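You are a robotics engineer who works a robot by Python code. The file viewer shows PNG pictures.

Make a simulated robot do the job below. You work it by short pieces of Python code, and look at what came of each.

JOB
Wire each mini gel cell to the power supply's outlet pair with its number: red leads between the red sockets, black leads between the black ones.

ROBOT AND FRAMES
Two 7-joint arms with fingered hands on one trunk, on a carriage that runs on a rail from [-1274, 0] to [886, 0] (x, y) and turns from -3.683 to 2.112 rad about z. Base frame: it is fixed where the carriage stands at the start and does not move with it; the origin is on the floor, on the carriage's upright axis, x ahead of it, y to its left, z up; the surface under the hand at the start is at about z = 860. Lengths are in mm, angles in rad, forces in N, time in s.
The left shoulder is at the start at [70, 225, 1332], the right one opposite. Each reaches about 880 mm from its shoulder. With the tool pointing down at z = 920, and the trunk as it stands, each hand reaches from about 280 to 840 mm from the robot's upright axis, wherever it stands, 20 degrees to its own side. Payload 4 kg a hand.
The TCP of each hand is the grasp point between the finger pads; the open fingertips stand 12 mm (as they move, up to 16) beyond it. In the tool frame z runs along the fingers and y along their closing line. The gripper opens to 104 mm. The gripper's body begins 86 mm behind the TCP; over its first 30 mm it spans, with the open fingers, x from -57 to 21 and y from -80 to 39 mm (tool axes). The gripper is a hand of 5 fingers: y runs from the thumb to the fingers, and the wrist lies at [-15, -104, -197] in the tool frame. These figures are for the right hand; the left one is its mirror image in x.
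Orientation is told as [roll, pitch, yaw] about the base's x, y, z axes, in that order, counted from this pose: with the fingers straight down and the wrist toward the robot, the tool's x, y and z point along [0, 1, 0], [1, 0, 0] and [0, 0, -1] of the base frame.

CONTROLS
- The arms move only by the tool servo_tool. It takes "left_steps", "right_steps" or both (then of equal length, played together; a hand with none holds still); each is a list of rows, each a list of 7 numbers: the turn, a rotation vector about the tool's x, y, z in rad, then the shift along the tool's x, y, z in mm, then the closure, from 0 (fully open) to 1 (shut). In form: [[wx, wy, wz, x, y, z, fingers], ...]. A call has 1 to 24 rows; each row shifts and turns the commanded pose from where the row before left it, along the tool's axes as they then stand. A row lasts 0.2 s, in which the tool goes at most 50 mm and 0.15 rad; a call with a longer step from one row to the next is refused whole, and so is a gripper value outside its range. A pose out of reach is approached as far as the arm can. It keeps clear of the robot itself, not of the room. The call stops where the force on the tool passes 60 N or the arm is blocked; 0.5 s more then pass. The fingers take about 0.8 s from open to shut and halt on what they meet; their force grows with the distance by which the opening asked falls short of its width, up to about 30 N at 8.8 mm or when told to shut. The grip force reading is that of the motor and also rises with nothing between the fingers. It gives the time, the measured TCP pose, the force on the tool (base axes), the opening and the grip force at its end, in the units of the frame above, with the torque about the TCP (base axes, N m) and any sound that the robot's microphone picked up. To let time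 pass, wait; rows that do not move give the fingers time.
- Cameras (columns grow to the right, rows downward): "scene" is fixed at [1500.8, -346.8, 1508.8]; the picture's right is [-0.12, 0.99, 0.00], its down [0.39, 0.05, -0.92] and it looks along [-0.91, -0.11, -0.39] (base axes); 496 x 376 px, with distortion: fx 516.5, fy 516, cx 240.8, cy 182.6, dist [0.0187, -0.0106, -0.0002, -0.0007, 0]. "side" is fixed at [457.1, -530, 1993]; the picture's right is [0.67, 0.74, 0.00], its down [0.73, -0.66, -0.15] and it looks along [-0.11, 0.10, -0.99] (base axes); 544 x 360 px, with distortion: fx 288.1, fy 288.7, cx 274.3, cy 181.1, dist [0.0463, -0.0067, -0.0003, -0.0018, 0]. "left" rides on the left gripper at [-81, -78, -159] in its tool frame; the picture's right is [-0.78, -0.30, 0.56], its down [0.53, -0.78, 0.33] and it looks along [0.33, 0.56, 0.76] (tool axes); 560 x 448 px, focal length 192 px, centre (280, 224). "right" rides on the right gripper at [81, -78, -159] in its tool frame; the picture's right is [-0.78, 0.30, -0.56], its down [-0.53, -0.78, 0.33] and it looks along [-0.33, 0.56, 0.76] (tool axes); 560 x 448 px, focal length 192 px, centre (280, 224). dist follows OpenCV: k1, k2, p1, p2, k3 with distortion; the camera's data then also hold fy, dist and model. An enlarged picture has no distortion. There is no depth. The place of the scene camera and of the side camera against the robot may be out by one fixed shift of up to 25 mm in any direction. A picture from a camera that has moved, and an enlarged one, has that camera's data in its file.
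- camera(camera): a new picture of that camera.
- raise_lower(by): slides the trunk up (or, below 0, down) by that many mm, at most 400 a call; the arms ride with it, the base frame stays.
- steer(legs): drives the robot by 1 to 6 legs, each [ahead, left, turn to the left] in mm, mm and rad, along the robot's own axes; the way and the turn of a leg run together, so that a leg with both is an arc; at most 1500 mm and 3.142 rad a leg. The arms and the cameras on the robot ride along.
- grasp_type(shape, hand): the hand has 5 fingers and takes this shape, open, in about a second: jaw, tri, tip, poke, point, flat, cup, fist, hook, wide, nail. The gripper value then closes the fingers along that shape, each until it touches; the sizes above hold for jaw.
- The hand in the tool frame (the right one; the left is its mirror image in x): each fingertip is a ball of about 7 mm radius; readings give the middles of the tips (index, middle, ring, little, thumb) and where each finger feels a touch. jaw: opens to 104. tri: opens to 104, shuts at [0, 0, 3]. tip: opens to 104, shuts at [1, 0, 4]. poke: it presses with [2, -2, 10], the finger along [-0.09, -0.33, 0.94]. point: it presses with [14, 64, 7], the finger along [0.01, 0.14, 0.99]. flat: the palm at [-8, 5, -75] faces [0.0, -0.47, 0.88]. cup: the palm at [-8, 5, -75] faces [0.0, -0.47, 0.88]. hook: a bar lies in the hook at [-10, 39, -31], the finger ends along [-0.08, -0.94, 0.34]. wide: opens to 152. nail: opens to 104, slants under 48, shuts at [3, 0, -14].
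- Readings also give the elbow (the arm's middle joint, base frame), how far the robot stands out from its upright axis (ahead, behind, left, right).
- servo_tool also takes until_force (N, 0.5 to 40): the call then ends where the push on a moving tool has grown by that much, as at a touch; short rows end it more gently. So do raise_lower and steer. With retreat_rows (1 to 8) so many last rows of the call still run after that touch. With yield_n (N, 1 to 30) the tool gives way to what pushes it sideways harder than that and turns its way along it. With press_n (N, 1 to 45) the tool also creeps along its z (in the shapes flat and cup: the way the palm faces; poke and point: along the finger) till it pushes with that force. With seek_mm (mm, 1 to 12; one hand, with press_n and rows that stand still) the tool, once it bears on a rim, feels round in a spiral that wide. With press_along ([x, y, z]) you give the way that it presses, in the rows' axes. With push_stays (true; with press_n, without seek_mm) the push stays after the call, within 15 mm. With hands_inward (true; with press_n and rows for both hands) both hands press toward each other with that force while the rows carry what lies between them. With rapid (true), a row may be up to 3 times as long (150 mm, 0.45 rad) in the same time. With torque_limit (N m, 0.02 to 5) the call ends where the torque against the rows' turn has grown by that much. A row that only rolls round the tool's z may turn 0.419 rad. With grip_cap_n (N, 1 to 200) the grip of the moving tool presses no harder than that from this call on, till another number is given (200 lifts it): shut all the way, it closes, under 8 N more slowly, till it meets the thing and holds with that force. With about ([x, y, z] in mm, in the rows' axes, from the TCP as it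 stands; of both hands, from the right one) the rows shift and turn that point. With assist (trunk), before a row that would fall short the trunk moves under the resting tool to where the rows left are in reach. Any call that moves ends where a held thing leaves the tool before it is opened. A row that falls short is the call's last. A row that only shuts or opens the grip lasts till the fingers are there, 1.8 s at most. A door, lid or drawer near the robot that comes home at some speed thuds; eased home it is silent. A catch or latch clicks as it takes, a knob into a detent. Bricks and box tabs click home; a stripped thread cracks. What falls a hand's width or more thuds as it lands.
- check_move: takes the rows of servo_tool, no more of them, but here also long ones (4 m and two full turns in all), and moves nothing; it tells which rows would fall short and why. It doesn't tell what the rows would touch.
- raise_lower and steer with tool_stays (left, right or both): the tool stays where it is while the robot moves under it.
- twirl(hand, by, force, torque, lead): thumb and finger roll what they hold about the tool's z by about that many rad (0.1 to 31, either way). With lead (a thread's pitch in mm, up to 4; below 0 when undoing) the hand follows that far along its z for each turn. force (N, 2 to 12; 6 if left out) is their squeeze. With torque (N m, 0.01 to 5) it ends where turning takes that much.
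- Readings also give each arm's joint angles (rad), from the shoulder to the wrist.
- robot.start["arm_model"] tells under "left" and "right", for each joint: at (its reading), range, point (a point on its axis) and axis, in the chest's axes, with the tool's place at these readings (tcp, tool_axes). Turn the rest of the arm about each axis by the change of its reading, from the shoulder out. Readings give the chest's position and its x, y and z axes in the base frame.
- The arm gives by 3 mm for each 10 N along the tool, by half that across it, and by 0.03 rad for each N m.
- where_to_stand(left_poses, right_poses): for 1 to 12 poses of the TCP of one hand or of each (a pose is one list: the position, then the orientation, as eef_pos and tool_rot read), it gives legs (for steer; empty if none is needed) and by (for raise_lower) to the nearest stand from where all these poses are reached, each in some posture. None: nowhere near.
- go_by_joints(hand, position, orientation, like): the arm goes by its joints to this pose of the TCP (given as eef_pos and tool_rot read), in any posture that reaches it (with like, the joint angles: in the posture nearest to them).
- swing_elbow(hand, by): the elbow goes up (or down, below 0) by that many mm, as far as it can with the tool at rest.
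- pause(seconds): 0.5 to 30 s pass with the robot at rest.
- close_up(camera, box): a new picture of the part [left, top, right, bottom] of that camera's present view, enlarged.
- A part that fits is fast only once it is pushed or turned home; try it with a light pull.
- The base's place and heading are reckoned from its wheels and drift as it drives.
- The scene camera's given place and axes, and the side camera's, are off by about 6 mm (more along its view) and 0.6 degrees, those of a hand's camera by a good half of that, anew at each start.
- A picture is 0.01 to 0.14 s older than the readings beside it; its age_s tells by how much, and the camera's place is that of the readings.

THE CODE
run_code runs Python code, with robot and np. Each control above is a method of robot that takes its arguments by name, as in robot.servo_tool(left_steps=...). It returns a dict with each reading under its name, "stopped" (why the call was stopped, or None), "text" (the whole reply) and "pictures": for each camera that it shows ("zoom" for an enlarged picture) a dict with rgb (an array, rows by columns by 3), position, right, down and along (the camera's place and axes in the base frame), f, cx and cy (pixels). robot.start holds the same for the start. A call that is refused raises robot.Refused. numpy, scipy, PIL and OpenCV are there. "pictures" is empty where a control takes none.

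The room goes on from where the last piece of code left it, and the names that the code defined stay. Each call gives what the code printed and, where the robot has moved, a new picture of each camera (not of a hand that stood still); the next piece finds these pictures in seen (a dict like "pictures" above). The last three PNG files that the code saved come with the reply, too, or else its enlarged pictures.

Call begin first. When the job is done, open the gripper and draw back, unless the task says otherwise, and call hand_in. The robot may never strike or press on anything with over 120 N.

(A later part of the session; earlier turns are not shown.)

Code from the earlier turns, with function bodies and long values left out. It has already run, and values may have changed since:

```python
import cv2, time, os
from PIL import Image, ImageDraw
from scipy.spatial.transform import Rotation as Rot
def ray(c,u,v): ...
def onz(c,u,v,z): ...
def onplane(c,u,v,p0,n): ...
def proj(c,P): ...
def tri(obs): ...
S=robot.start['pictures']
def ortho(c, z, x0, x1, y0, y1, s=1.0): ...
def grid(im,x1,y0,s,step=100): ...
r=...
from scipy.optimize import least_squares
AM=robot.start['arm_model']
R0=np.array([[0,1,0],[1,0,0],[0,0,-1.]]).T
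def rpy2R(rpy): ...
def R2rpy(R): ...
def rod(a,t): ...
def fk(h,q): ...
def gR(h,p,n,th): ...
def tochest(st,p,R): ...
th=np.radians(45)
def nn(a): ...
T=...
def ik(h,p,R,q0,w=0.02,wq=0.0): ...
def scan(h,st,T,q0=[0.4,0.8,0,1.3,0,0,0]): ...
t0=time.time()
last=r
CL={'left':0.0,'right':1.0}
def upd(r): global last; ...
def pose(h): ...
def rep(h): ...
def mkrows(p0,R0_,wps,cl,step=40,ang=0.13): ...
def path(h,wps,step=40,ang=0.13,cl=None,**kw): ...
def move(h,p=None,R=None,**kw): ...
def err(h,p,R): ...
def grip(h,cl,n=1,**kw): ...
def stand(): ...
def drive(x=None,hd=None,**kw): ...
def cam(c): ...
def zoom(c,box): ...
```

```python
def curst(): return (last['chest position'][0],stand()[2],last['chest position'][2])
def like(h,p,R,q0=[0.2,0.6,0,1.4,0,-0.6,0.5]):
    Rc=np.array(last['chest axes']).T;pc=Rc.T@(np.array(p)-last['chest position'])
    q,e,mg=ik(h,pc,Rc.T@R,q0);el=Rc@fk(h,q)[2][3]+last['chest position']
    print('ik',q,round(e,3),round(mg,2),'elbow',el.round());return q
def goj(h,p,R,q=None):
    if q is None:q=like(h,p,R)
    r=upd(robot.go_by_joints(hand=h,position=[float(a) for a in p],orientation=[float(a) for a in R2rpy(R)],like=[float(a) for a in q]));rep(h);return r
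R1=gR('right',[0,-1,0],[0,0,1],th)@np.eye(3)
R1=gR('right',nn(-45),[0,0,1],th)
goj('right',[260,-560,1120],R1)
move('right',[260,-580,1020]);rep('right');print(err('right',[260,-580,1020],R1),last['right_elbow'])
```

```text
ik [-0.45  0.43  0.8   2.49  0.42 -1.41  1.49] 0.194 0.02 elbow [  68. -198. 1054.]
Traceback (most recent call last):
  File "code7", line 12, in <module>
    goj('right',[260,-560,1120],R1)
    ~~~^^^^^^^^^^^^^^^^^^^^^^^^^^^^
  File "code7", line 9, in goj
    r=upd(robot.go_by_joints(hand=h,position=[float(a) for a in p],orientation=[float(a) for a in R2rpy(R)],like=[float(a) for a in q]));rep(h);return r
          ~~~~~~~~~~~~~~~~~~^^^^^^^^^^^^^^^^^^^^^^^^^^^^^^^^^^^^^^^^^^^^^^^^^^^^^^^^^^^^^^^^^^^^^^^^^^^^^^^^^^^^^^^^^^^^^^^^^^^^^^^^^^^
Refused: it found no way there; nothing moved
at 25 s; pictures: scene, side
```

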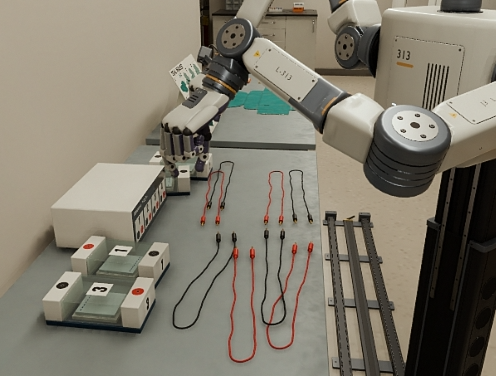

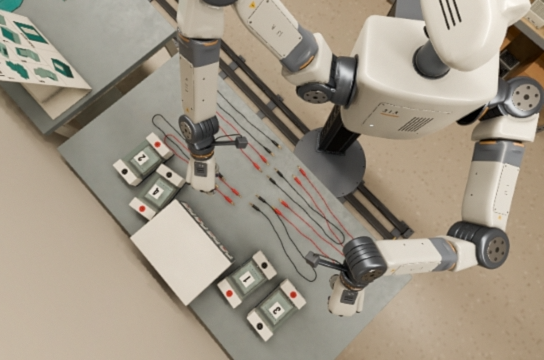

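```python
upd(robot.raise_lower(by=80));rep('right')
q=like('right',[260,-620,1100],R1)
goj('right',[260,-620,1100],R1,q)
move('right',[260,-600,1000]);rep('right');print(err('right',[260,-600,1000],R1),last['right_elbow'],last['chest position'])
```

```text
right pos [237.8, -558.7, 1223.9] rot [0.001, -0.001, -0.899] F [0.9, -0.2, 0.0] w 29.5 gf 0.1 q [ 0.07  2.55 -0.93  2.29  1.19  0.16  0.92] stop None
ik [-0.39  0.23  0.59  2.3   0.07 -1.13  1.44] 0.0 0.22 elbow [ 125. -164. 1102.]
right pos [260.3, -620.1, 1099.6] rot [0.783, -0.001, -2.356] F [0.8, 0.6, 0.6] w 29.5 gf 0.1 q [-0.45  0.32  0.55  2.29  0.06 -1.12  1.56] stop None
right pos [259.8, -599.6, 999.2] rot [0.785, 0.002, -2.354] F [-0.6, -0.6, 0.2] w 29.5 gf 0.0 q [-0.54  0.22  0.43  2.1  -0.13 -0.81  1.68] stop None
(array([ 0.2, -0.4,  0.8]), np.float64(0.0029960085288558863)) [103.3, -123.8, 1123.5] [394.6, -1.1, 1412.2]
at 33 s; pictures: scene, right, left, side
```

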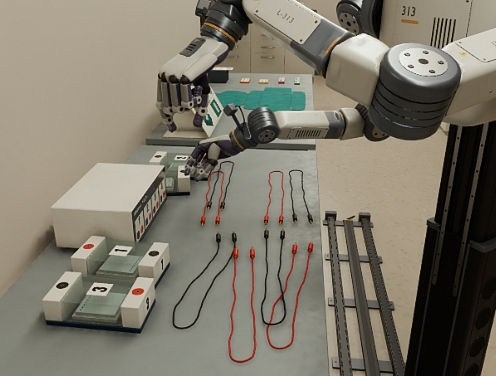

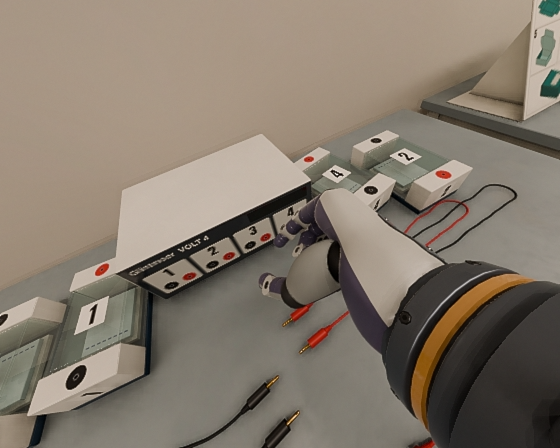

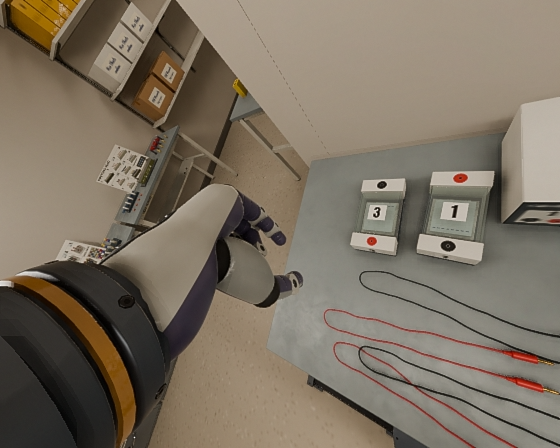

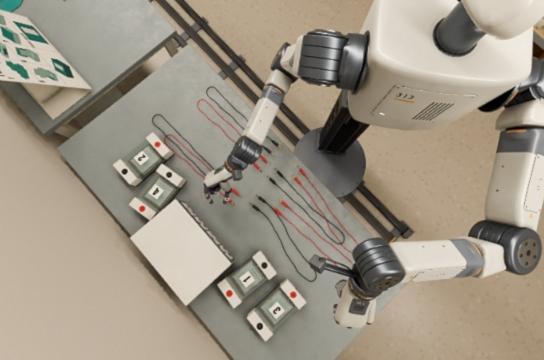

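```python
z1=zoom('right',[150,225,250,305]);z2=zoom('right',[255,285,355,365]);z3=zoom('right',[345,125,465,221])
print({a:b for a,b in z1.items() if a!='rgb'},z1['rgb'].shape)
for k in ['position','right','down','along']: print(k,repr(z1[k].tolist()))
```

```text
{'position': array([ 277.5, -505.9, 1169.3]), 'right': array([-0.88,  0.46, -0.16]), 'down': array([ 0.45,  0.65, -0.61]), 'along': array([-0.18, -0.61, -0.77]), 'f': 1076.6, 'cx': 728.0, 'cy': -5.6, 'age_s': 0.093} (448, 560, 3)
position [277.5, -505.9, 1169.3]
right [-0.876, 0.4559, -0.1575]
down [0.4487, 0.6505, -0.6128]
along [-0.1769, -0.6075, -0.7744]
at 33 s; pictures: 039_zoom.png, 040_zoom.png, 041_zoom.png
```

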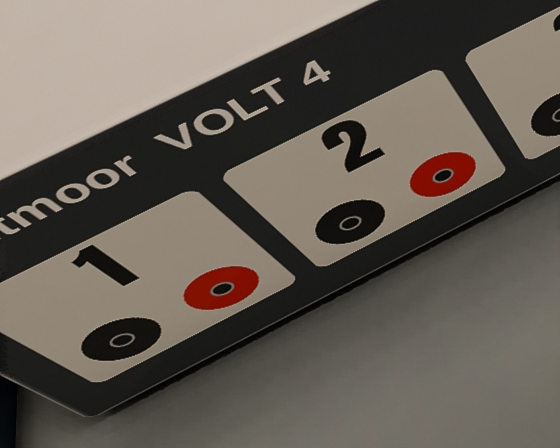

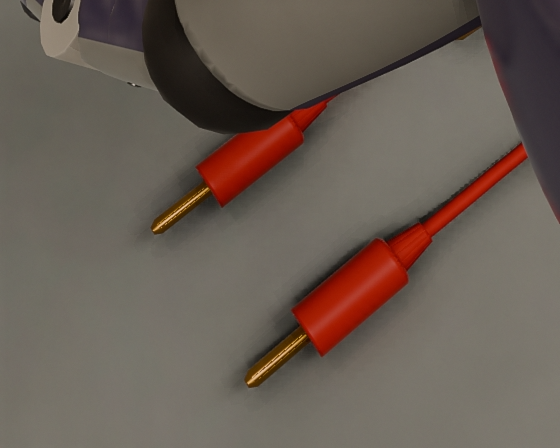

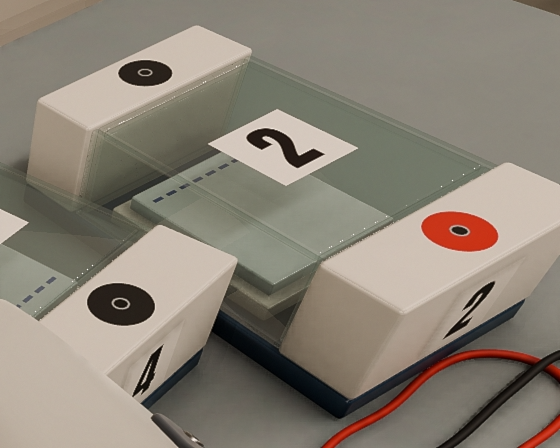

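```python
c1=seen['right']; c0=S['right']
SK={}
SK['s2k']=tri([(z1,350,222),(c0,296,335)])[0]; print(SK['s2k'])
for k,(u,v) in {'s1k':(122,340),'s1r':(222,289),'s2k':(350,222),'s2r':(443,175)}.items(): SK[k]=onplane(z1,u,v,[0,-714,0],[0,1,0])
d=(SK['s2k']-SK['s1k'])
for i in (3,4):
    for c in 'kr': SK[f's{i}{c}']=SK['s2'+c]+d*(i-2)
for k,(u,v) in {'c2k':(145,72),'c2r':(459,230),'c4k':(121,303)}.items(): SK[k]=onz(z3,u,v,912)
for k,(u,v) in {'c4r':(309,159),'c1r':(102,269),'c1k':(75,377)}.items(): SK[k]=onz(c1,u,v,912)
cl=seen['left']
for k,(u,v) in {'c3k':(381,184.5),'c3r':(372,241)}.items(): SK[k]=onz(cl,u,v,912)
for k in SK: print(k,SK[k])
def rect(c,P,e1,e2,hw,hh,s):
    a=(np.arange(int(2*hw*s))+.5)/s-hw;b=(np.arange(int(2*hh*s))+.5)/s-hh
    A,B=np.meshgrid(a,b);Q=np.array(P)+A[...,None]*np.array(e1)+B[...,None]*np.array(e2)-c['position']
    d=Q@c['along'];d=np.where(d>1,d,np.nan)
    u=np.nan_to_num(c['cx']+c['f']*(Q@c['right'])/d,nan=-9)+PO;v=np.nan_to_num(c['cy']+c['f']*(Q@c['down'])/d,nan=-9)+PO
    return cv2.remap(np.ascontiguousarray(c['rgb']),u.astype(np.float32),v.astype(np.float32),cv2.INTER_LINEAR)
PO=-0.5
def zat(cn,c,P,w=94):
    u,v=proj(c,P);H,W=c['rgb'].shape[:2];hh=w*H/W
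    if not(5<u<W-5 and 5<v<H-5) or (np.array(P)-c['position'])@c['along']<0: return None
    l=int(np.clip(u-w/2,0,W-w));t=int(np.clip(v-hh/2,0,H-hh-1))
    return zoom(cn,[l,t,l+w,t+hh])
def axes(k): return (np.array([-1.,0,0]),np.array([0,0,-1.])) if k[0]=='s' else (np.array([-1.,0,0]),np.array([0,1.,0]))
def disc(z,k,P,hw=24,s=5):
    e1,e2=axes(k);im=rect(z,P,e1,e2,hw,hw,s);f=cv2.GaussianBlur(im,(0,0),1).astype(float)
    g=f[...,1]
    wh=np.percentile(g,75)
    if k[2]=='r': m=(f[...,0]>1.7*f[...,1])&(f[...,0]>50)
    else: m=(f.max(2)<0.6*wh)&(f[...,0]<1.6*f[...,1]+3)
    cs,_=cv2.findContours(m.astype(np.uint8),cv2.RETR_LIST,cv2.CHAIN_APPROX_NONE);best=None
    for c in cs:
        if len(c)<150: continue
        pts=(c[:,0,:]+.5)/s-hw
        A=np.c_[2*pts,np.ones(len(pts))];x=np.linalg.lstsq(A,(pts**2).sum(1),rcond=None)[0];rr=np.sqrt(x[2]+x[0]**2+x[1]**2)
        sd=np.std(np.linalg.norm(pts-x[:2],axis=1))
        if 9<rr<15 and sd<0.35 and (best is None or np.hypot(*x[:2])<np.hypot(*best[0])): best=(x[:2],rr,sd)
    if best is None: return None,im
    cv2.circle(im,tuple(int(a) for a in (best[0]+hw)*s),int(best[1]*s),(0,255,0),1)
    return (P+best[0][0]*e1+best[0][1]*e2,best[1],best[2]),im
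OBS={'right':[],'left':[]}
def survey(h,keys):
    c=cam(h);ims=[];out=[];p,R=pose(h)
    for k in keys:
        z=zat(h,c,SK[k])
        if z is None: continue
        d,im=disc(z,k,SK[k]);im=cv2.resize(im,(120,120));cv2.putText(im,k,(2,12),0,.45,(255,255,0));ims.append(im)
        if d is not None:
            q=d[0]-z['position'];xy=np.array([q@z['right'],q@z['down']])/(q@z['along'])
            OBS[h].append(dict(k=k,xy=xy,c={a:z[a] for a in('position','right','down','along')},p=p,R=R,st=tuple(stand())));out.append(f'{k}:{d[1]:.1f}')
    print(out);return ims
def sheet(ims,name,n=8):
    ims=list(ims)
    while len(ims)%n: ims.append(np.zeros_like(ims[0]))
    Image.fromarray(np.vstack([np.hstack(ims[i:i+n]) for i in range(0,len(ims),n)])).save(name)
ims=survey('right',SK);sheet(ims,'a.png')
```

```text
[ 285.56 -527.76 1132.69]
s2k [ 351.99 -714.    889.  ]
s1k [ 423.65 -714.    889.06]
s1r [ 393.1 -714.   888.7]
s2r [ 321.29 -714.    888.44]
s3k [ 280.33 -714.    888.93]
s3r [ 249.63 -714.    888.38]
s4k [ 208.67 -714.    888.87]
s4r [ 177.97 -714.    888.32]
c2k [ -77.56 -796.42  912.  ]
c2r [ -78.45 -639.17  912.  ]
c4k [  44.39 -682.18  912.  ]
c4r [  76.95 -836.17  912.  ]
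c1r [ 523.78 -798.28  912.  ]
c1k [ 539.48 -641.35  912.  ]
c3k [ 674.06 -792.54  912.  ]
c3r [ 675.45 -633.8   912.  ]
['s2k:10.2', 's1k:10.2', 's1r:10.2', 's2r:10.2', 's3k:10.2', 's3r:10.2', 'c2k:11.8', 'c2r:11.9', 'c4k:11.9', 'c4r:11.8', 'c1r:11.9', 'c1k:11.9']
at 33 s; pictures: a.png
```

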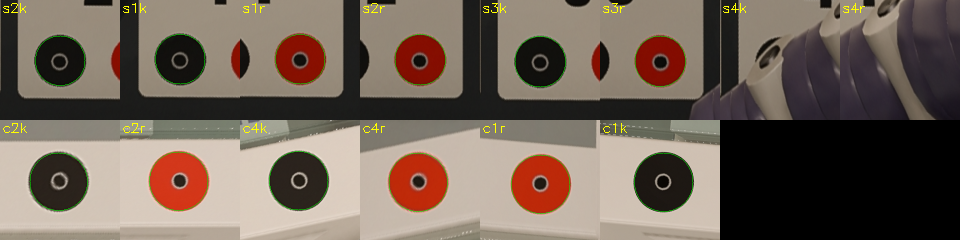

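```python
def chk(h,wps):
    p,R=pose(h);rows=mkrows(p,R,wps,CL[h],step=150,ang=0.4)
    r=robot.check_move(**{h+'_steps':rows[:24]});return r
Rs=gR('right',[0,-1,0],[0,0,1],th)
r=chk('right',[([330,-610,950],Rs)]);print({k:v for k,v in r.items() if k!='pictures'})
```

```text
{'stopped': None, 'text': 'every row is in reach\nright fingertips at the last pose, as now bent (base frame): [[308.0, -613.0, 948.0], [334.0, -571.0, 978.0], [338.0, -553.0, 973.0], [338.0, -541.0, 970.0], [354.0, -613.0, 949.0]]', 'every row is in reach': '', 'right fingertips at the last pose, as now bent (base frame)': [[308.0, -613.0, 948.0], [334.0, -571.0, 978.0], [338.0, -553.0, 973.0], [338.0, -541.0, 970.0], [354.0, -613.0, 949.0]]}
at 33 s; pictures: scene, side
```

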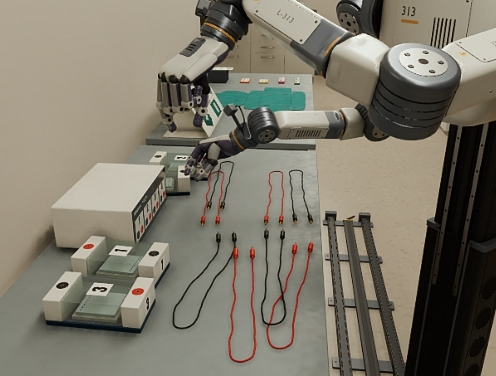

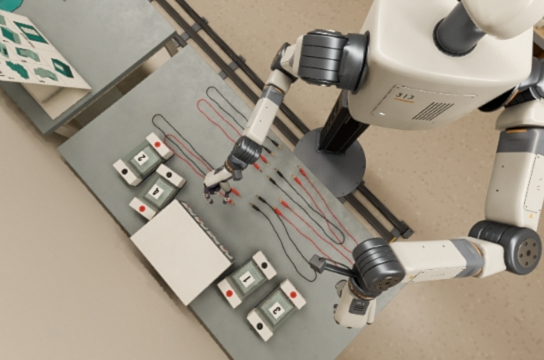

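```python
def go(h,wps,**kw):
    t=chk(h,wps)['text']
    if not t.startswith('every row is in reach'):
        print('NOT MOVED:',t);raise RuntimeError('reach')
    r=path(h,wps,**kw)
    if r['stopped']: raise RuntimeError('stopped')
    return r
tour=[([330,-640,940],Rs),([200,-650,930],Rs),([200,-620,990],gR('right',[0,-1,0],[0,0,1],np.radians(75))),([200,-600,960],gR('right',nn(-20),[0,0,1],np.radians(60))),
([30,-660,980],gR('right',nn(-10),[0,0,1],np.radians(60))),([-20,-720,1020],gR('right',[0,0,-1],nn(60),np.radians(30)))]
for p,R in tour:
    go('right',[(p,R)]);rep('right');print(err('right',p,R),last['right_elbow'],last['chest position'])
    ims=survey('right',SK)
```

```text
right pos [331.5, -641.0, 941.4] rot [0.791, -0.002, 3.137] F [-0.5, -0.2, 0.6] w 29.5 gf 0.0 q [-0.01  0.09  0.05  1.62 -0.87 -1.5   2.5 ] stop None
(array([-1.5,  1. , -1.4]), np.float64(0.0075114255024428915)) [249.6, -231.7, 1074.4] [397.6, -0.7, 1412.7]
['s2k:10.4', 's1k:10.4', 's1r:10.4', 's2r:10.5', 's3k:10.5', 's3r:10.5', 's4k:10.5', 's4r:10.4', 'c2k:11.6', 'c2r:11.8', 'c4k:11.8']
right pos [198.4, -649.7, 929.9] rot [0.781, -0.002, -3.138] F [0.4, 0.8, -0.5] w 29.5 gf 0.1 q [-0.21  0.27  0.22  1.69 -0.65 -1.33  2.47] stop None
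(array([ 1.6, -0.3,  0.1]), np.float64(0.006018252850734827)) [153.3, -213.6, 1089.3] [397.3, -0.2, 1412.8]
['s2k:10.3', 's2r:10.4', 's3k:10.4', 's3r:10.4', 's4k:10.5', 's4r:10.5', 'c2k:11.8', 'c2r:11.9', 'c4k:11.9', 'c4r:11.9']
right pos [198.7, -620.3, 989.8] rot [0.263, 0.004, -3.137] F [-0.9, 0.1, 0.2] w 29.5 gf 0.1 q [-0.06  0.38  0.3   1.84 -0.32 -1.91  1.92] stop None
(array([1.3, 0.3, 0.2]), np.float64(0.006205791495852917)) [161.0, -278.6, 1098.8] [396.9, -0.9, 1411.3]
['c2k:11.8', 'c2r:11.7', 'c4k:11.9', 'c4r:11.8']
right pos [201.2, -599.5, 959.8] rot [0.525, 0.0, -1.925] F [-0.6, 0.3, -0.3] w 29.5 gf 0.0 q [-0.81  0.68  0.45  1.91  0.37 -0.57  1.38] stop None
(array([-1.2, -0.5,  0.2]), np.float64(0.005325471687383457)) [-18.7, -197.0, 1219.6] [395.2, -1.1, 1412.2]
['s2k:10.3', 's1k:10.3', 's1r:10.3', 's2r:10.3', 's3k:10.3', 's3r:10.3', 's4k:10.3', 's4r:10.3', 'c2k:11.8', 'c2r:12.0', 'c4r:11.9']
right pos [27.5, -660.1, 980.2] rot [0.523, 0.0, -1.747] F [0.1, 0.5, 0.9] w 29.5 gf 0.0 q [-0.9   0.87  0.7   1.33  1.85 -0.51 -0.1 ] stop None
(array([ 2.5,  0.1, -0.2]), np.float64(0.0017748045053384575)) [-41.6, -243.9, 1271.0] [396.4, -0.4, 1412.7]
['s3k:10.4', 's3r:10.4', 's4k:10.5', 's4r:10.5', 'c4k:12.0', 'c4r:11.9']
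right pos [-18.8, -720.1, 1023.1] rot [-0.525, 0.001, -0.518] F [0.6, 0.0, 0.8] w 29.5 gf 0.0 q [-0.74  0.95  0.8   1.25  1.71 -0.74 -1.57] stop None
(array([-1.2,  0.1, -3.1]), np.float64(0.0058581187475463025)) [-27.8, -283.2, 1262.9] [395.3, 0.2, 1410.1]
['s2k:10.1', 's2r:10.2', 's3k:10.2', 's3r:10.2', 's4k:10.2', 's4r:10.3', 'c2k:12.0', 'c2r:12.0', 'c4k:11.9', 'c4r:11.9']
at 45 s; pictures: scene, right, side, 141_zoom.png, 142_zoom.png, 143_zoom.png
```

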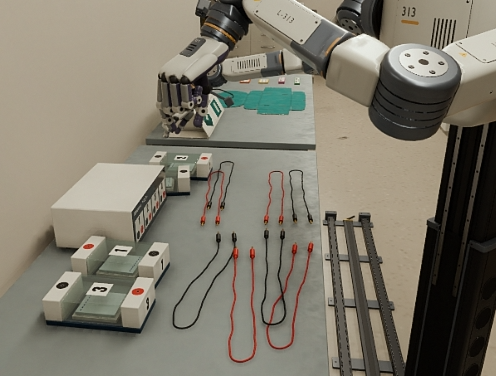

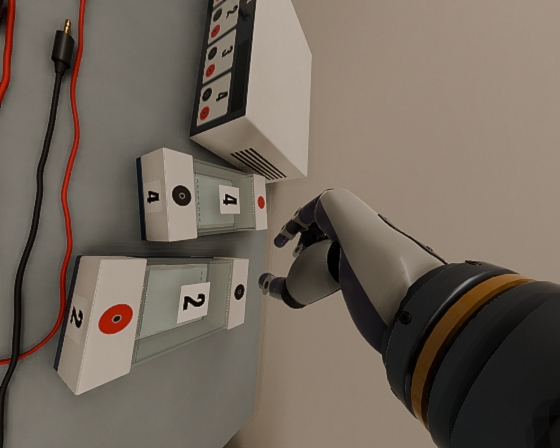

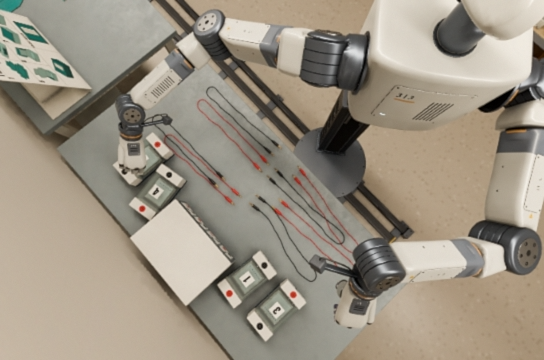

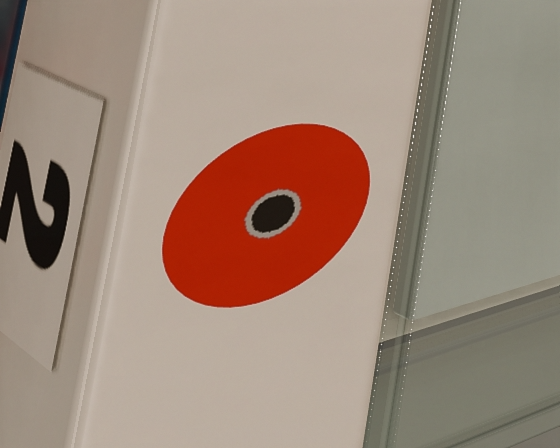

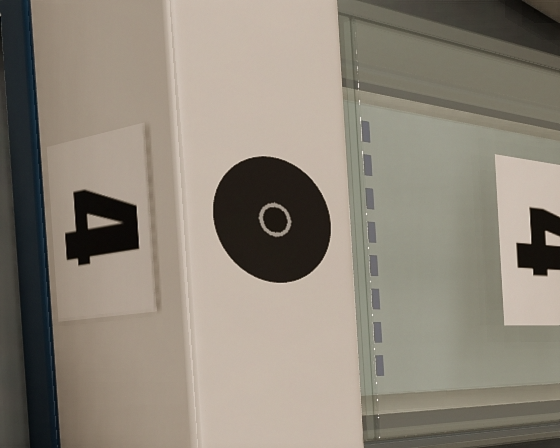

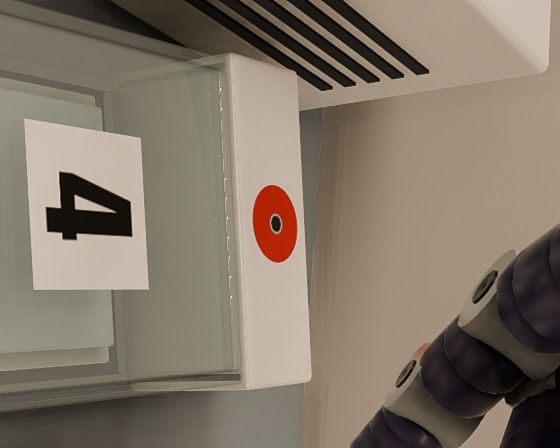

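```python
CAL={'right':np.zeros(6),'left':np.zeros(6)}
def fix(c,cal):
    M=np.stack([c['right'],c['down'],c['along']],1);U,_,V=np.linalg.svd(M);M=U@V
    M2=M@Rot.from_rotvec(cal[3:]).as_matrix();d=dict(c)
    d['position']=c['position']+M@cal[:3];d['right'],d['down'],d['along']=M2.T;return d
def bundle(h,obs,cal=True):
    ks=sorted({o['k'] for o in obs if sum(a['k']==o['k'] for a in obs)>1});obs=[o for o in obs if o['k'] in ks]
    def f(x):
        res=[]
        for o in obs:
            c=fix(o['c'],x[:6]);i=ks.index(o['k']);q=x[6+3*i:9+3*i]-c['position']
            d=o['xy'][0]*c['right']+o['xy'][1]*c['down']+c['along'];d/=np.linalg.norm(d)
            res+=list(np.cross(q,d))
        return np.r_[res,(x[:3]-CAL[h][:3]*(not cal))/(8 if cal else .001),(x[3:6]-CAL[h][3:]*(not cal))/(.015 if cal else 1e-6)]
    s=least_squares(f,np.r_[CAL[h],np.concatenate([SK[k] for k in ks])],x_scale='jac')
    e=np.linalg.norm(s.fun[:-6].reshape(-1,3),axis=1)
    print('cal',s.x[:3],np.degrees(s.x[3:6]),'rms',np.sqrt((e**2).mean()),'max',e.max());print(e)
    print('sd',np.sqrt(np.diag(np.linalg.inv(s.jac.T@s.jac)))[:6]*0.3)
    return s.x[:6],{k:s.x[6+3*i:9+3*i] for i,k in enumerate(ks)}
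cal,pts=bundle('right',OBS['right'])
for k in pts: print(k,pts[k])
for o in OBS['right'][::9]:
    print(o['R'].T@(o['c']['position']-o['p']),o['R'].T@o['c']['along']*100)
```

```text
cal [ 3.46  1.08 -5.11] [ 0.26 -0.12  0.25] rms 0.9996113569179501 max 1.894492324374601
[0.6  0.33 0.37 0.55 0.41 0.41 0.91 1.23 0.76 0.4  0.91 0.48 0.52 1.02 1.07 1.17 1.21 1.25 1.6  1.78 1.24 0.77 0.89 0.92 0.99 1.16 1.11 0.89 0.81
 1.16 0.65 0.78 1.42 1.02 1.07 0.84 0.48 0.57 0.9  0.96 1.03 1.   1.04 1.64 1.89 1.05 0.67 0.72 0.73 0.72 0.74 0.46 1.26 1.16 1.3  1.25 1.11 1.
 0.94 1.25 1.07 0.58]
sd [0.26 0.25 0.23 0.   0.   0.  ]
c2k [ -73.92 -786.69  920.38]
c2r [ -74.57 -632.01  919.85]
c4k [  45.74 -674.78  919.23]
c4r [  77.78 -827.28  919.44]
s1k [ 417.92 -705.43  900.22]
s1r [ 388.04 -705.35  899.97]
s2k [ 348.17 -705.99  898.18]
s2r [ 318.07 -705.76  898.2 ]
s3k [ 278.   -705.3   898.58]
s3r [ 248.05 -705.04  898.64]
s4k [ 207.72 -704.7   898.74]
s4r [ 177.66 -704.52  898.7 ]
[  82.23  -79.23 -158.08] [-33.21  55.69  76.14]
[  82.23  -79.23 -158.08] [-33.21  55.69  76.14]
[  80.58  -78.5  -158.81] [-33.45  55.32  76.28]
[  82.85  -79.35 -157.89] [-33.42  55.57  76.12]
[  81.38  -79.62 -158.16] [-33.65  55.62  75.98]
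[  80.91  -77.01 -159.07] [-33.3   55.67  76.11]
[  83.53  -77.08 -156.34] [-33.65  55.25  76.26]
[  83.53  -77.08 -156.34] [-33.65  55.25  76.26]
at 45 s; pictures: none, as the robot has not moved
```

```python
def mount(h):
    P=[];M=[]
    for o in OBS[h]:
        P.append(o['R'].T@(o['c']['position']-o['p']));M.append(o['R'].T@np.stack([o['c']['right'],o['c']['down'],o['c']['along']],1))
    U,_,V=np.linalg.svd(np.mean(M,0));return np.mean(P,0),U@V
mp,mM=mount('right');print(mp,mM)
for wgt in (1,0.5):
    ob=[]
    for o in OBS['right']:
        M=o['R']@mM;c=dict(position=o['p']+o['R']@mp,right=M[:,0],down=M[:,1],along=M[:,2])
        c={k:wgt*c[k]+(1-wgt)*o['c'][k] for k in c};ob.append({**o,'c':c})
    cal2,pts2=bundle('right',ob)
    for k in pts2: print(k,pts2[k])
```

```text
[  82.07  -78.49 -158.12] [[-0.78 -0.53 -0.33]
 [ 0.3  -0.78  0.56]
 [-0.56  0.33  0.76]]
cal [ 5.35 -1.05 -7.63] [-0.13 -0.33  0.02] rms 1.200859079604674 max 2.143802347562655
[0.8  1.03 1.05 0.84 1.03 1.05 1.79 0.85 1.01 1.67 1.89 1.78 1.69 1.79 1.54 1.47 1.34 1.22 1.69 1.34 1.   1.02 1.   1.15 1.12 1.19 1.19 1.21 1.26
 1.28 0.79 0.6  0.38 0.56 1.18 1.1  1.16 1.06 0.99 1.03 0.94 0.84 0.76 2.1  1.72 1.52 1.39 1.35 1.16 1.12 0.97 0.82 0.98 0.86 0.53 0.41 0.42 0.3
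 2.14 0.77 0.39 1.2 ]
sd [0.26 0.25 0.23 0.   0.   0.  ]
c2k [ -76.05 -788.97  919.17]
c2r [ -77.42 -632.69  918.98]
c4k [  44.84 -675.01  919.77]
c4r [  77.46 -828.71  918.68]
s1k [ 418.7  -702.9   901.75]
s1r [ 388.72 -702.93  901.55]
s2k [ 348.84 -703.73  899.7 ]
s2r [ 318.65 -703.59  899.78]
s3k [ 278.38 -703.94  899.51]
s3r [ 248.31 -703.79  899.57]
s4k [ 208.04 -703.83  899.66]
s4r [ 177.86 -703.79  899.56]
cal [ 4.4   0.03 -6.37] [ 0.07 -0.22  0.13] rms 0.8694874529921885 max 1.8033732804299307
[0.15 0.4  0.42 0.21 0.42 0.49 1.34 1.04 0.77 1.03 1.01 0.66 0.59 0.99 0.94 0.97 0.98 0.94 1.5  1.36 0.96 0.81 0.88 0.92 0.94 1.   0.98 0.88 0.93
 0.99 0.55 0.67 0.87 0.57 0.82 0.59 0.34 0.25 0.54 0.4  0.42 0.39 0.44 1.8  1.8  0.99 0.79 0.77 0.61 0.56 0.72 0.55 1.08 0.97 0.89 0.8  0.71 0.58
 1.51 0.96 0.52 0.54]
sd [0.26 0.25 0.23 0.   0.   0.  ]
c2k [ -74.98 -787.82  919.78]
c2r [ -75.99 -632.35  919.42]
c4k [  45.29 -674.89  919.5 ]
c4r [  77.62 -827.99  919.06]
s1k [ 418.32 -704.18  900.96]
s1r [ 388.39 -704.15  900.73]
s2k [ 348.51 -704.86  898.93]
s2r [ 318.36 -704.68  898.98]
s3k [ 278.19 -704.62  899.04]
s3r [ 248.18 -704.42  899.1 ]
s4k [ 207.88 -704.27  899.19]
s4r [ 177.76 -704.16  899.13]
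at 45 s; pictures: none, as the robot has not moved
```

```python
CAL['right']=cal2; SK.update(pts2)
MNT={'right':(np.array([81.3,-78.2,-158.8]),mM)}
def toolcam(h,pic):
    p,M=MNT[h];d=dict(pic);d['position']=p;d['right'],d['down'],d['along']=M.T;return fix(d,CAL[h])
def basecam(h,pic):
    p,R=pose(h);mp_,mM_=MNT[h];M=R@mM_;d=dict(pic)
    d['position']=(p+R@mp_+pic['position'])/2
    for i,k in enumerate(('right','down','along')): d[k]=(M[:,i]+pic[k])/2
    return fix(d,CAL[h])
def bz(h,P,w=94):
    c=basecam(h,cam(h));return basecam(h,zat(h,c,P,w))
def gimg(c,P,hw,hh,s,step=10):
    im=rect(c,P,[-1,0,0],[0,1,0],hw,hh,s);I=Image.fromarray(im);D=ImageDraw.Draw(I)
    x1=P[0]+hw;y0=P[1]-hh
    for x in np.arange(np.ceil((x1-2*hw)/step)*step,x1,step):
        u=(x1-x)*s;D.line([(u,0),(u,5)],fill=(255,255,0))
        if round(x/step)%2==0:D.text((u-8,6),str(int(x)),fill=(255,255,0))
        for y in np.arange(np.ceil(y0/step)*step,y0+2*hh,step):
            v=(y-y0)*s;D.point([(u,v)],fill=(0,255,255))
    for y in np.arange(np.ceil(y0/step)*step,y0+2*hh,step):
        v=(y-y0)*s
        if round(y/step)%2==0:D.text((1,v-5),str(int(y)),fill=(255,255,0))
    return I
Rp=gR('right',[1,0,0],[0,0,1],th)
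go('right',[([60,-660,1020],Rp),([120,-600,960],Rp)]);rep('right')
va=bz('right',[215,-555,870],200);va1=bz('right',[262,-555,870],94)
go('right',[([240,-620,950],gR('right',nn(-20),[0,0,1],np.radians(60)))]);rep('right')
vb=bz('right',[215,-555,870],200);vb1=bz('right',[262,-555,870],120)
gimg(va,[215,-555,870],90,50,5).save('a.png');gimg(vb,[215,-555,870],90,50,5).save('b.png')
Image.fromarray(np.hstack([va1['rgb'],vb1['rgb']])).save('c.png')
```

```text
right pos [122.0, -599.8, 958.3] rot [0.782, 0.0, -1.579] F [-0.5, -0.8, 0.2] w 29.5 gf 0.0 q [-0.77  0.66  0.66  1.41  2.05 -0.68 -0.4 ] stop None
right pos [239.1, -621.3, 949.1] rot [0.524, 0.004, -1.918] F [0.0, -0.6, -0.5] w 29.5 gf 0.1 q [-0.71  1.42 -0.24  1.86  2.85  0.64 -0.35] stop None
at 51 s; pictures: scene, right, side, a.png, b.png, c.png
```

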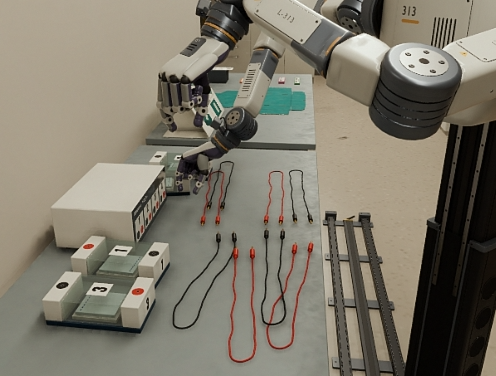

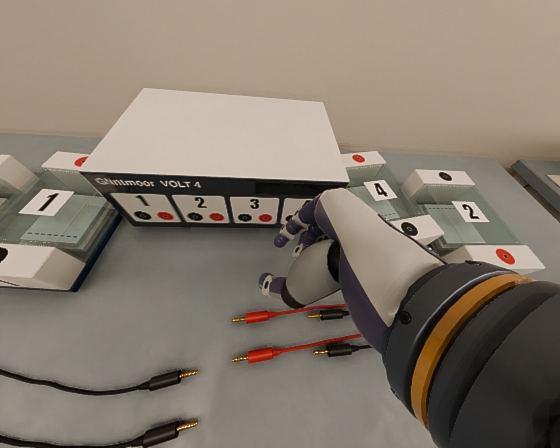

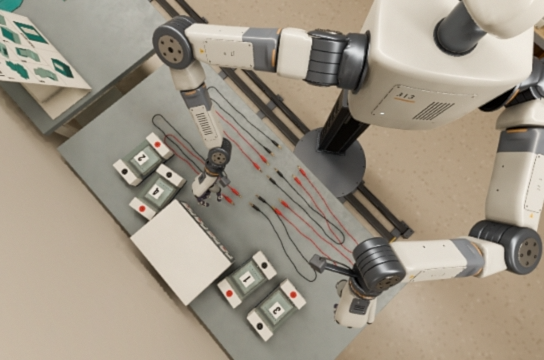

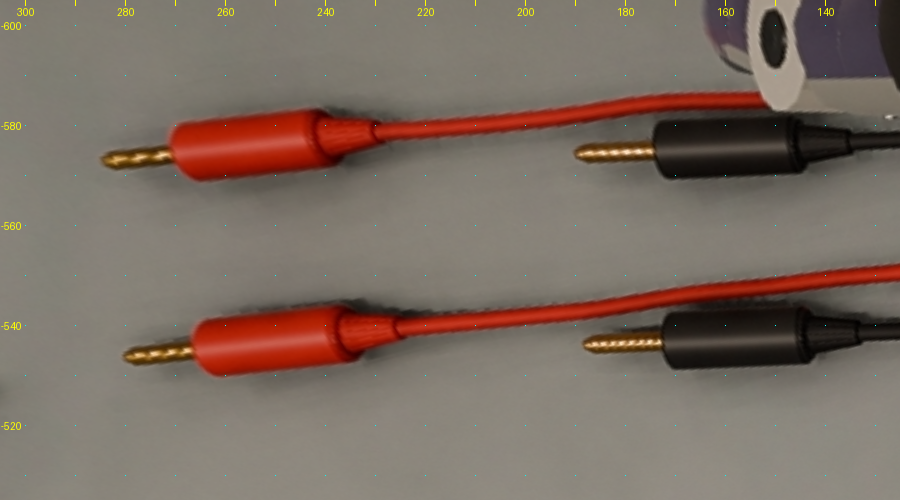

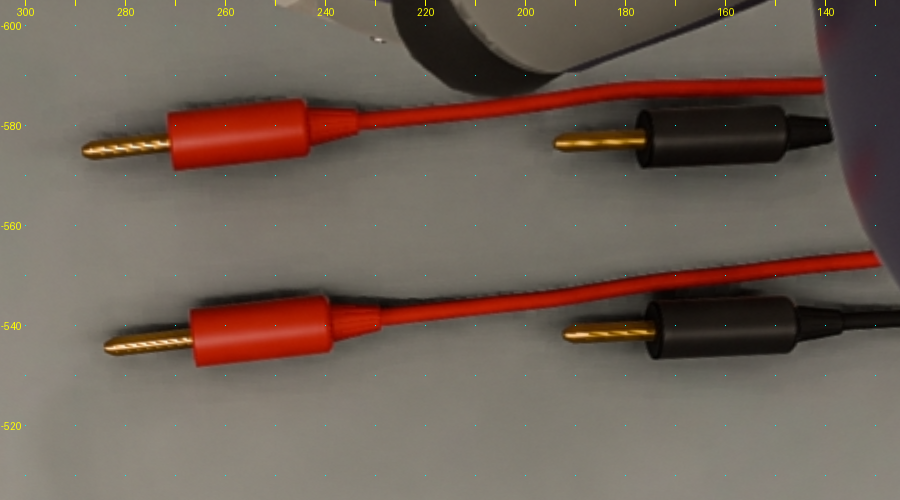

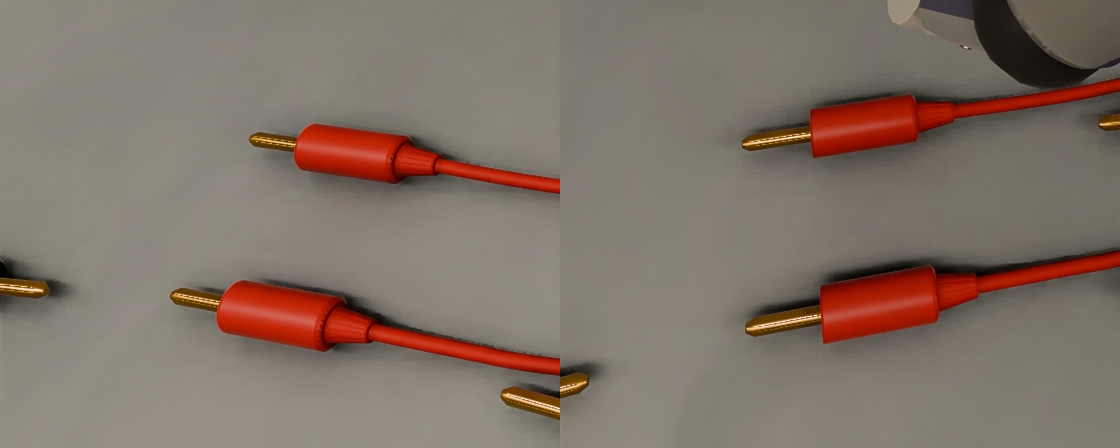

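```python
print(tri([(va1,249,139.5),(vb1,742-560,144)]),tri([(va1,170.5,295.5),(vb1,746-560,329)]))
from scipy.optimize import minimize
from scipy.ndimage import map_coordinates
DIM=dict(rb=6.0,Lb=28.0,Lp=18.0,rp=2.0)
def pj(c,Q):
    q=Q-c['position'];d=q@c['along'];return np.stack([c['cx']+c['f']*(q@c['right'])/d,c['cy']+c['f']*(q@c['down'])/d],-1)
def outline(c,F,a,D=None):
    # F: middle of the body's front face, a: unit axis toward the pin. returns points, outward normals (3D), part ids
    D=D or DIM;rb,Lb,Lp,rp=D['rb'],D['Lb'],D['Lp'],D['rp']
    v=c['position']-F;w=v-a*(v@a);dist=np.linalg.norm(w);w/=dist;s=np.cross(a,w)
    P=[];N=[];I=[]
    for sg in (1,-1):
        for r,ts,i in ((rb,np.linspace(-Lb+1.5,-1.5,16),0),(rp,np.linspace(4,Lp-3,12),1)):
            k=r/dist;n=sg*s*np.sqrt(1-k*k)+w*k
            for t in ts:P.append(F+a*t+r*n);N.append(n);I.append(i)
    front=v@a>0
    for ph in np.r_[np.linspace(-75,-25,5),np.linspace(25,75,5)]*np.pi/180:
        n=s*np.sin(ph)+(-w if front else w)*np.cos(ph);P.append(F+(rb-.3)*n);N.append(a*.8+n*.2);I.append(2)
    back=(v+a*Lb)@a<0
    for ph in np.r_[np.linspace(-75,-45,4),np.linspace(45,75,4)]*np.pi/180:
        n=s*np.sin(ph)+(-w if back else w)*np.cos(ph);P.append(F-a*Lb+(rb-.5)*n);N.append(-a*.8+n*.2);I.append(3)
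    for sg in (1,-1):
        for t in (.1,.35,.6,.85):
            P.append(F+a*(Lp-2*t)+sg*s*(0.6+1.4*t));N.append(a*.7+sg*s*.7);I.append(4)
    return np.array(P),np.array(N),np.array(I)
def draw(c,F,a,D=None,col=(0,255,0),im=None):
    im=np.ascontiguousarray(c['rgb']).copy() if im is None else im
    for u,v in pj(c,outline(c,F,a,D)[0])+PO: cv2.circle(im,(int(round(u)),int(round(v))),1,col,-1)
    return im
def feats(c):
    f=cv2.GaussianBlur(c['rgb'],(0,0),0.8).astype(float)+6;t=f.sum(2)
    return dict(r=np.clip((f[...,0]-f[...,1])/(f[...,0]+f[...,1])/0.55,0,1),
                g=np.clip(((f[...,1]-f[...,2])/(f[...,1]+f[...,2])-0.05)/0.3,0,1)*np.clip((0.55-(f[...,0]-f[...,1])/(f[...,0]+f[...,1]))/.15,0,1),
                k=np.clip(1-(f.max(2)-25)/60,0,1))
def edges(c,ft,F,a,col,rng,D=None,parts=(0,1,2,3,4)):
    P,N,I=outline(c,F,a,D);uv=pj(c,P);n=pj(c,P+N*.5)-uv;n/=np.linalg.norm(n,axis=1)[:,None]
    ts=np.arange(-rng-2,rng+2.01,.5);out=[]
    for j in range(len(P)):
        if I[j] not in parts: continue
        im=ft['g'] if I[j] in(1,4) else ft[col];q=uv[j]+ts[:,None]*n[j]+PO
        pr=map_coordinates(im,[q[:,1],q[:,0]],order=1,mode='nearest');g=pr[:-6]-pr[6:];tt=ts[3:-3]
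        k=np.argmax(g*(1-0.3*np.abs(tt)/rng))
        if g[k]>0.22:
            m=slice(max(k-3,0),k+4);ww=np.clip(g[m]-g[k]*.5,0,None)
            out.append((j,uv[j]+n[j]*(ww@tt[m])/ww.sum(),n[j]))
    return out
def fitplug(cs,F,a,col,prior=None,dims=False,rngs=(14,8,5,3,3),parts=(0,1,2,3,4)):
    F=np.array(F,float);a=np.array(a,float);a/=np.linalg.norm(a);fts=[feats(c) for c in cs];D=dict(DIM)
    for rng in rngs:
        E=[edges(c,ft,F,a,col,rng,D,parts) for c,ft in zip(cs,fts)]
        b1=np.cross(a,[.3,.5,.8]);b1/=np.linalg.norm(b1);b2=np.cross(a,b1)
        def un(x):
            aa=a+x[3]*b1/20+x[4]*b2/20;DD=dict(D)
            if dims:
                for i,k in enumerate(D):DD[k]=D[k]+x[5+i]
            return F+x[:3],aa/np.linalg.norm(aa),DD
        def f(x):
            FF,aa,DD=un(x);res=[]
            for c,e in zip(cs,E):
                uv=pj(c,outline(c,FF,aa,DD)[0]);res+=[(uv[j]-q)@n for j,q,n in e]
            return np.r_[res,prior(FF,aa) if prior else [],x*.02]
        s=least_squares(f,np.zeros(9 if dims else 5),loss='soft_l1',f_scale=.7);F,a,D=un(s.x)
    ne=sum(len(e) for e in E)
    return F,a,D,(ne,float(np.median(np.abs(s.fun[:ne]))))
for F0 in ([270,-575,865],[266,-535,865]):
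    T_=tri([(va1,249,139.5),(vb1,742-560,144)] if F0[1]<-550 else [(va1,170.5,295.5),(vb1,746-560,329)])[0];a0=np.array([1,.1,0])
    F,a,D,q=fitplug([va1,vb1],T_-18*a0,a0,'r',dims=True);print(F,a,D,q)
    Image.fromarray(np.hstack([draw(va1,F,a,D),draw(vb1,F,a,D)])).save('a.png' if F0[1]<-550 else 'b.png')
```

```text
(array([ 289.48, -574.48,  864.14]), array([1., 1.])) (array([ 284.73, -534.38,  864.4 ]), array([0.84, 0.84]))
[ 271.23 -577.63  860.57] [ 0.99  0.08 -0.11] {'rb': np.float64(6.057366265460668), 'Lb': np.float64(27.79325368380511), 'Lp': np.float64(19.259032001199383), 'rp': np.float64(1.9685624511580244)} (150, 1.8351636443114436)
[ 267.02 -536.16  863.87] [0.99 0.12 0.05] {'rb': np.float64(6.0134802469943045), 'Lb': np.float64(27.710371327180297), 'Lp': np.float64(17.924647770687805), 'rp': np.float64(0.7362596251751233)} (152, 1.6592040209958334)
at 51 s; pictures: a.png, b.png
```

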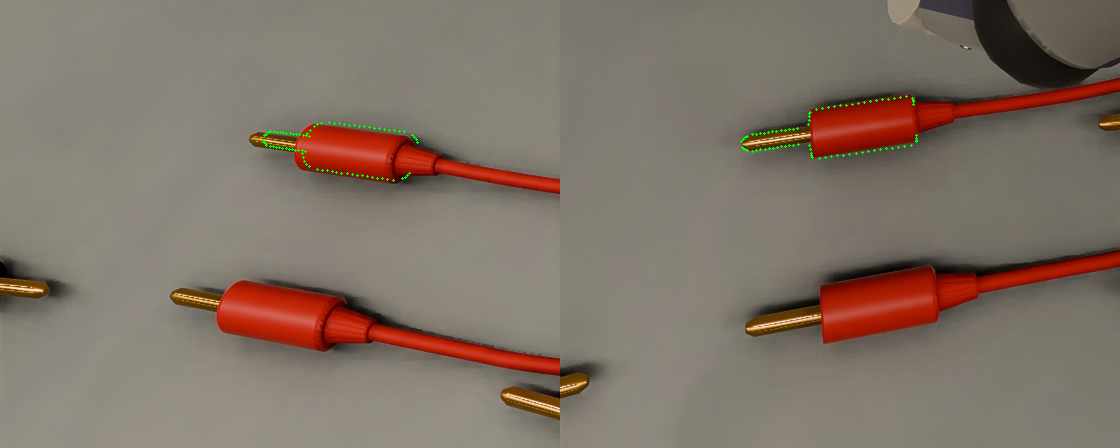

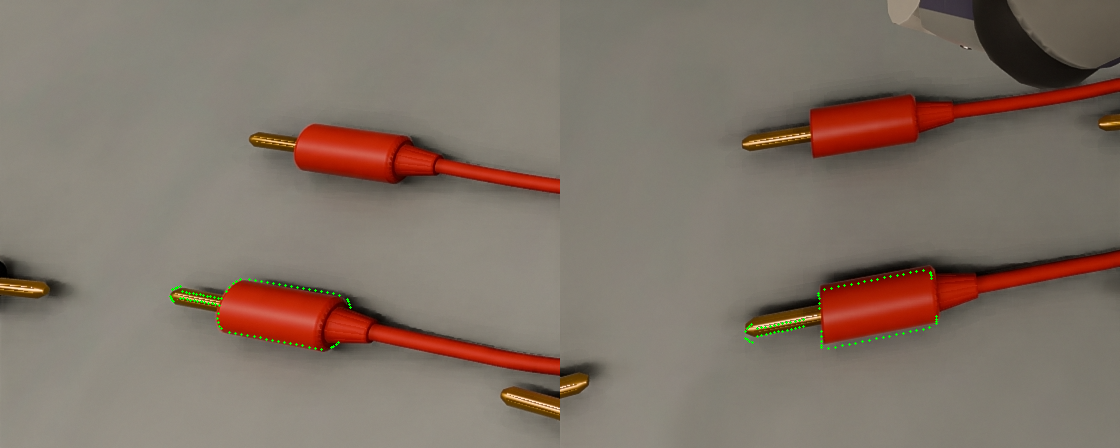

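```python
ZP=865.5
ontable=lambda F,a:[(F[2]-ZP)*30,a[2]*300]
ims=[]
for c,uv in [(va1,(249,139.5)),(vb1,(182,144)),(va1,(170.5,295.5)),(vb1,(186,329))]:
    a0=np.array([1,.1,0]);F,a,D,q=fitplug([c],onz(c,*uv,ZP)-18*a0,a0,'r',prior=ontable,dims=True);print(F,a*100,{k:round(float(v),2) for k,v in D.items()},q)
    ims.append(draw(c,F,a,D))
sheet(ims,'a.png',2)
```

```text
[ 270.29 -575.49  865.5 ] [99.41 10.85 -0.  ] {'rb': 5.88, 'Lb': 28.09, 'Lp': 18.0, 'rp': 1.82} (82, 0.06324773060084707)
[ 271.24 -577.23  865.5 ] [99.42 10.73 -0.  ] {'rb': 5.97, 'Lb': 28.15, 'Lp': 18.14, 'rp': 1.97} (82, 0.12093009265032797)
[ 265.8 -535.7  865.5] [99.4  10.9  -0.01] {'rb': 5.92, 'Lb': 28.04, 'Lp': 18.04, 'rp': 1.88} (82, 0.13646140034285723)
[ 266.68 -537.32  865.5 ] [99.44 10.61 -0.  ] {'rb': 5.95, 'Lb': 28.17, 'Lp': 18.21, 'rp': 2.01} (82, 0.17506799036262716)
at 51 s; pictures: a.png
```

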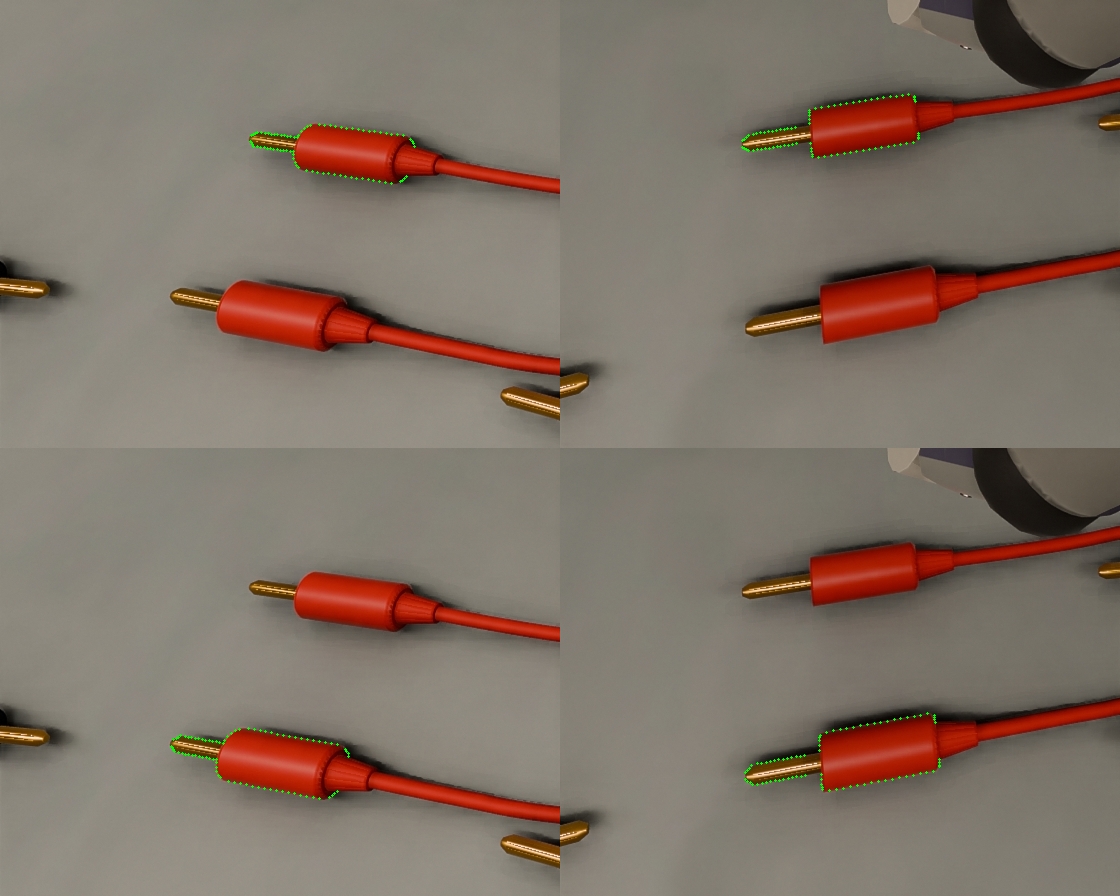

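```python
UP=np.array([0,0,1.])
def grasp_pose(h,F,a,th_,back=15.5):
    R=gR(h,a,UP,th_);return np.array(F)-np.array(a)*back-R[:,2]*3.5,R
PL={'E1':(np.array([270.8,-576.4,ZP]),np.array([.9942,.108,0])),'E2':(np.array([266.2,-536.5,ZP]),np.array([.9942,.108,0]))}
pg,Rg=grasp_pose('right',*PL['E1'],th)
go('right',[([240,-610,1020],None)])
q=like('right',pg+[0,0,130],Rg,[-0.4,0.3,0.7,1.7,1.2,-0.9,0])
goj('right',pg+[0,0,130],Rg,q)
go('right',[(pg+[0,0,35],Rg)],cl=0.76);rep('right');print(last['right_elbow'],last['right_fingertips'])
print(chk('right',[(pg,Rg),(pg+[0,0,50],Rg),(SK['s4r']+[0,55,0],Rs),(SK['s4r']+[0,15,0],Rs)])['text'])
def look(h,name,col,w=110,fn='a.png'):
    F,a=PL[name];c=bz(h,F-5*a,w);F,a,D,q=fitplug([c],F,a,col,prior=ontable,rngs=(18,10,5,3,3));print(name,F,a*100,q)
    Image.fromarray(draw(c,F,a)).save(fn);PL[name]=(F,a);return c
look('right','E1','r')
```

```text
ik [-0.41  0.28  0.82  1.77  1.29 -1.08 -0.03] 0.0 0.68 elbow [ 107. -171. 1116.]
right pos [252.9, -579.0, 997.3] rot [0.783, 0.001, -1.466] F [1.1, 0.5, 0.7] w 29.5 gf 0.0 q [-0.42  0.29  0.81  1.78  1.29 -1.06 -0.02] stop None
right pos [254.3, -574.6, 904.5] rot [0.79, 0.002, -1.466] F [0.2, -0.1, -0.1] w 23.4 gf 0.0 q [-0.35  0.24  0.76  1.49  1.37 -0.97 -0.32] stop None
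[130.9, -177.9, 1104.5] [[0.6, 19.5, 3.4], [-8.8, -3.7, -47.2], [-24.6, -6.9, -54.7], [-37.6, -7.9, -61.5], [-0.3, -21.3, 2.9]]
every row is in reach
right fingertips at the last pose, as now bent (base frame): [[158.0, -696.0, 896.0], [181.0, -653.0, 925.0], [184.0, -636.0, 920.0], [185.0, -624.0, 915.0], [198.0, -695.0, 897.0]]
E1 [ 270.23 -575.1   865.5 ] [99.45 10.46  0.02] (52, 0.35622924757754604)
at 58 s; pictures: scene, right, side, a.png
```

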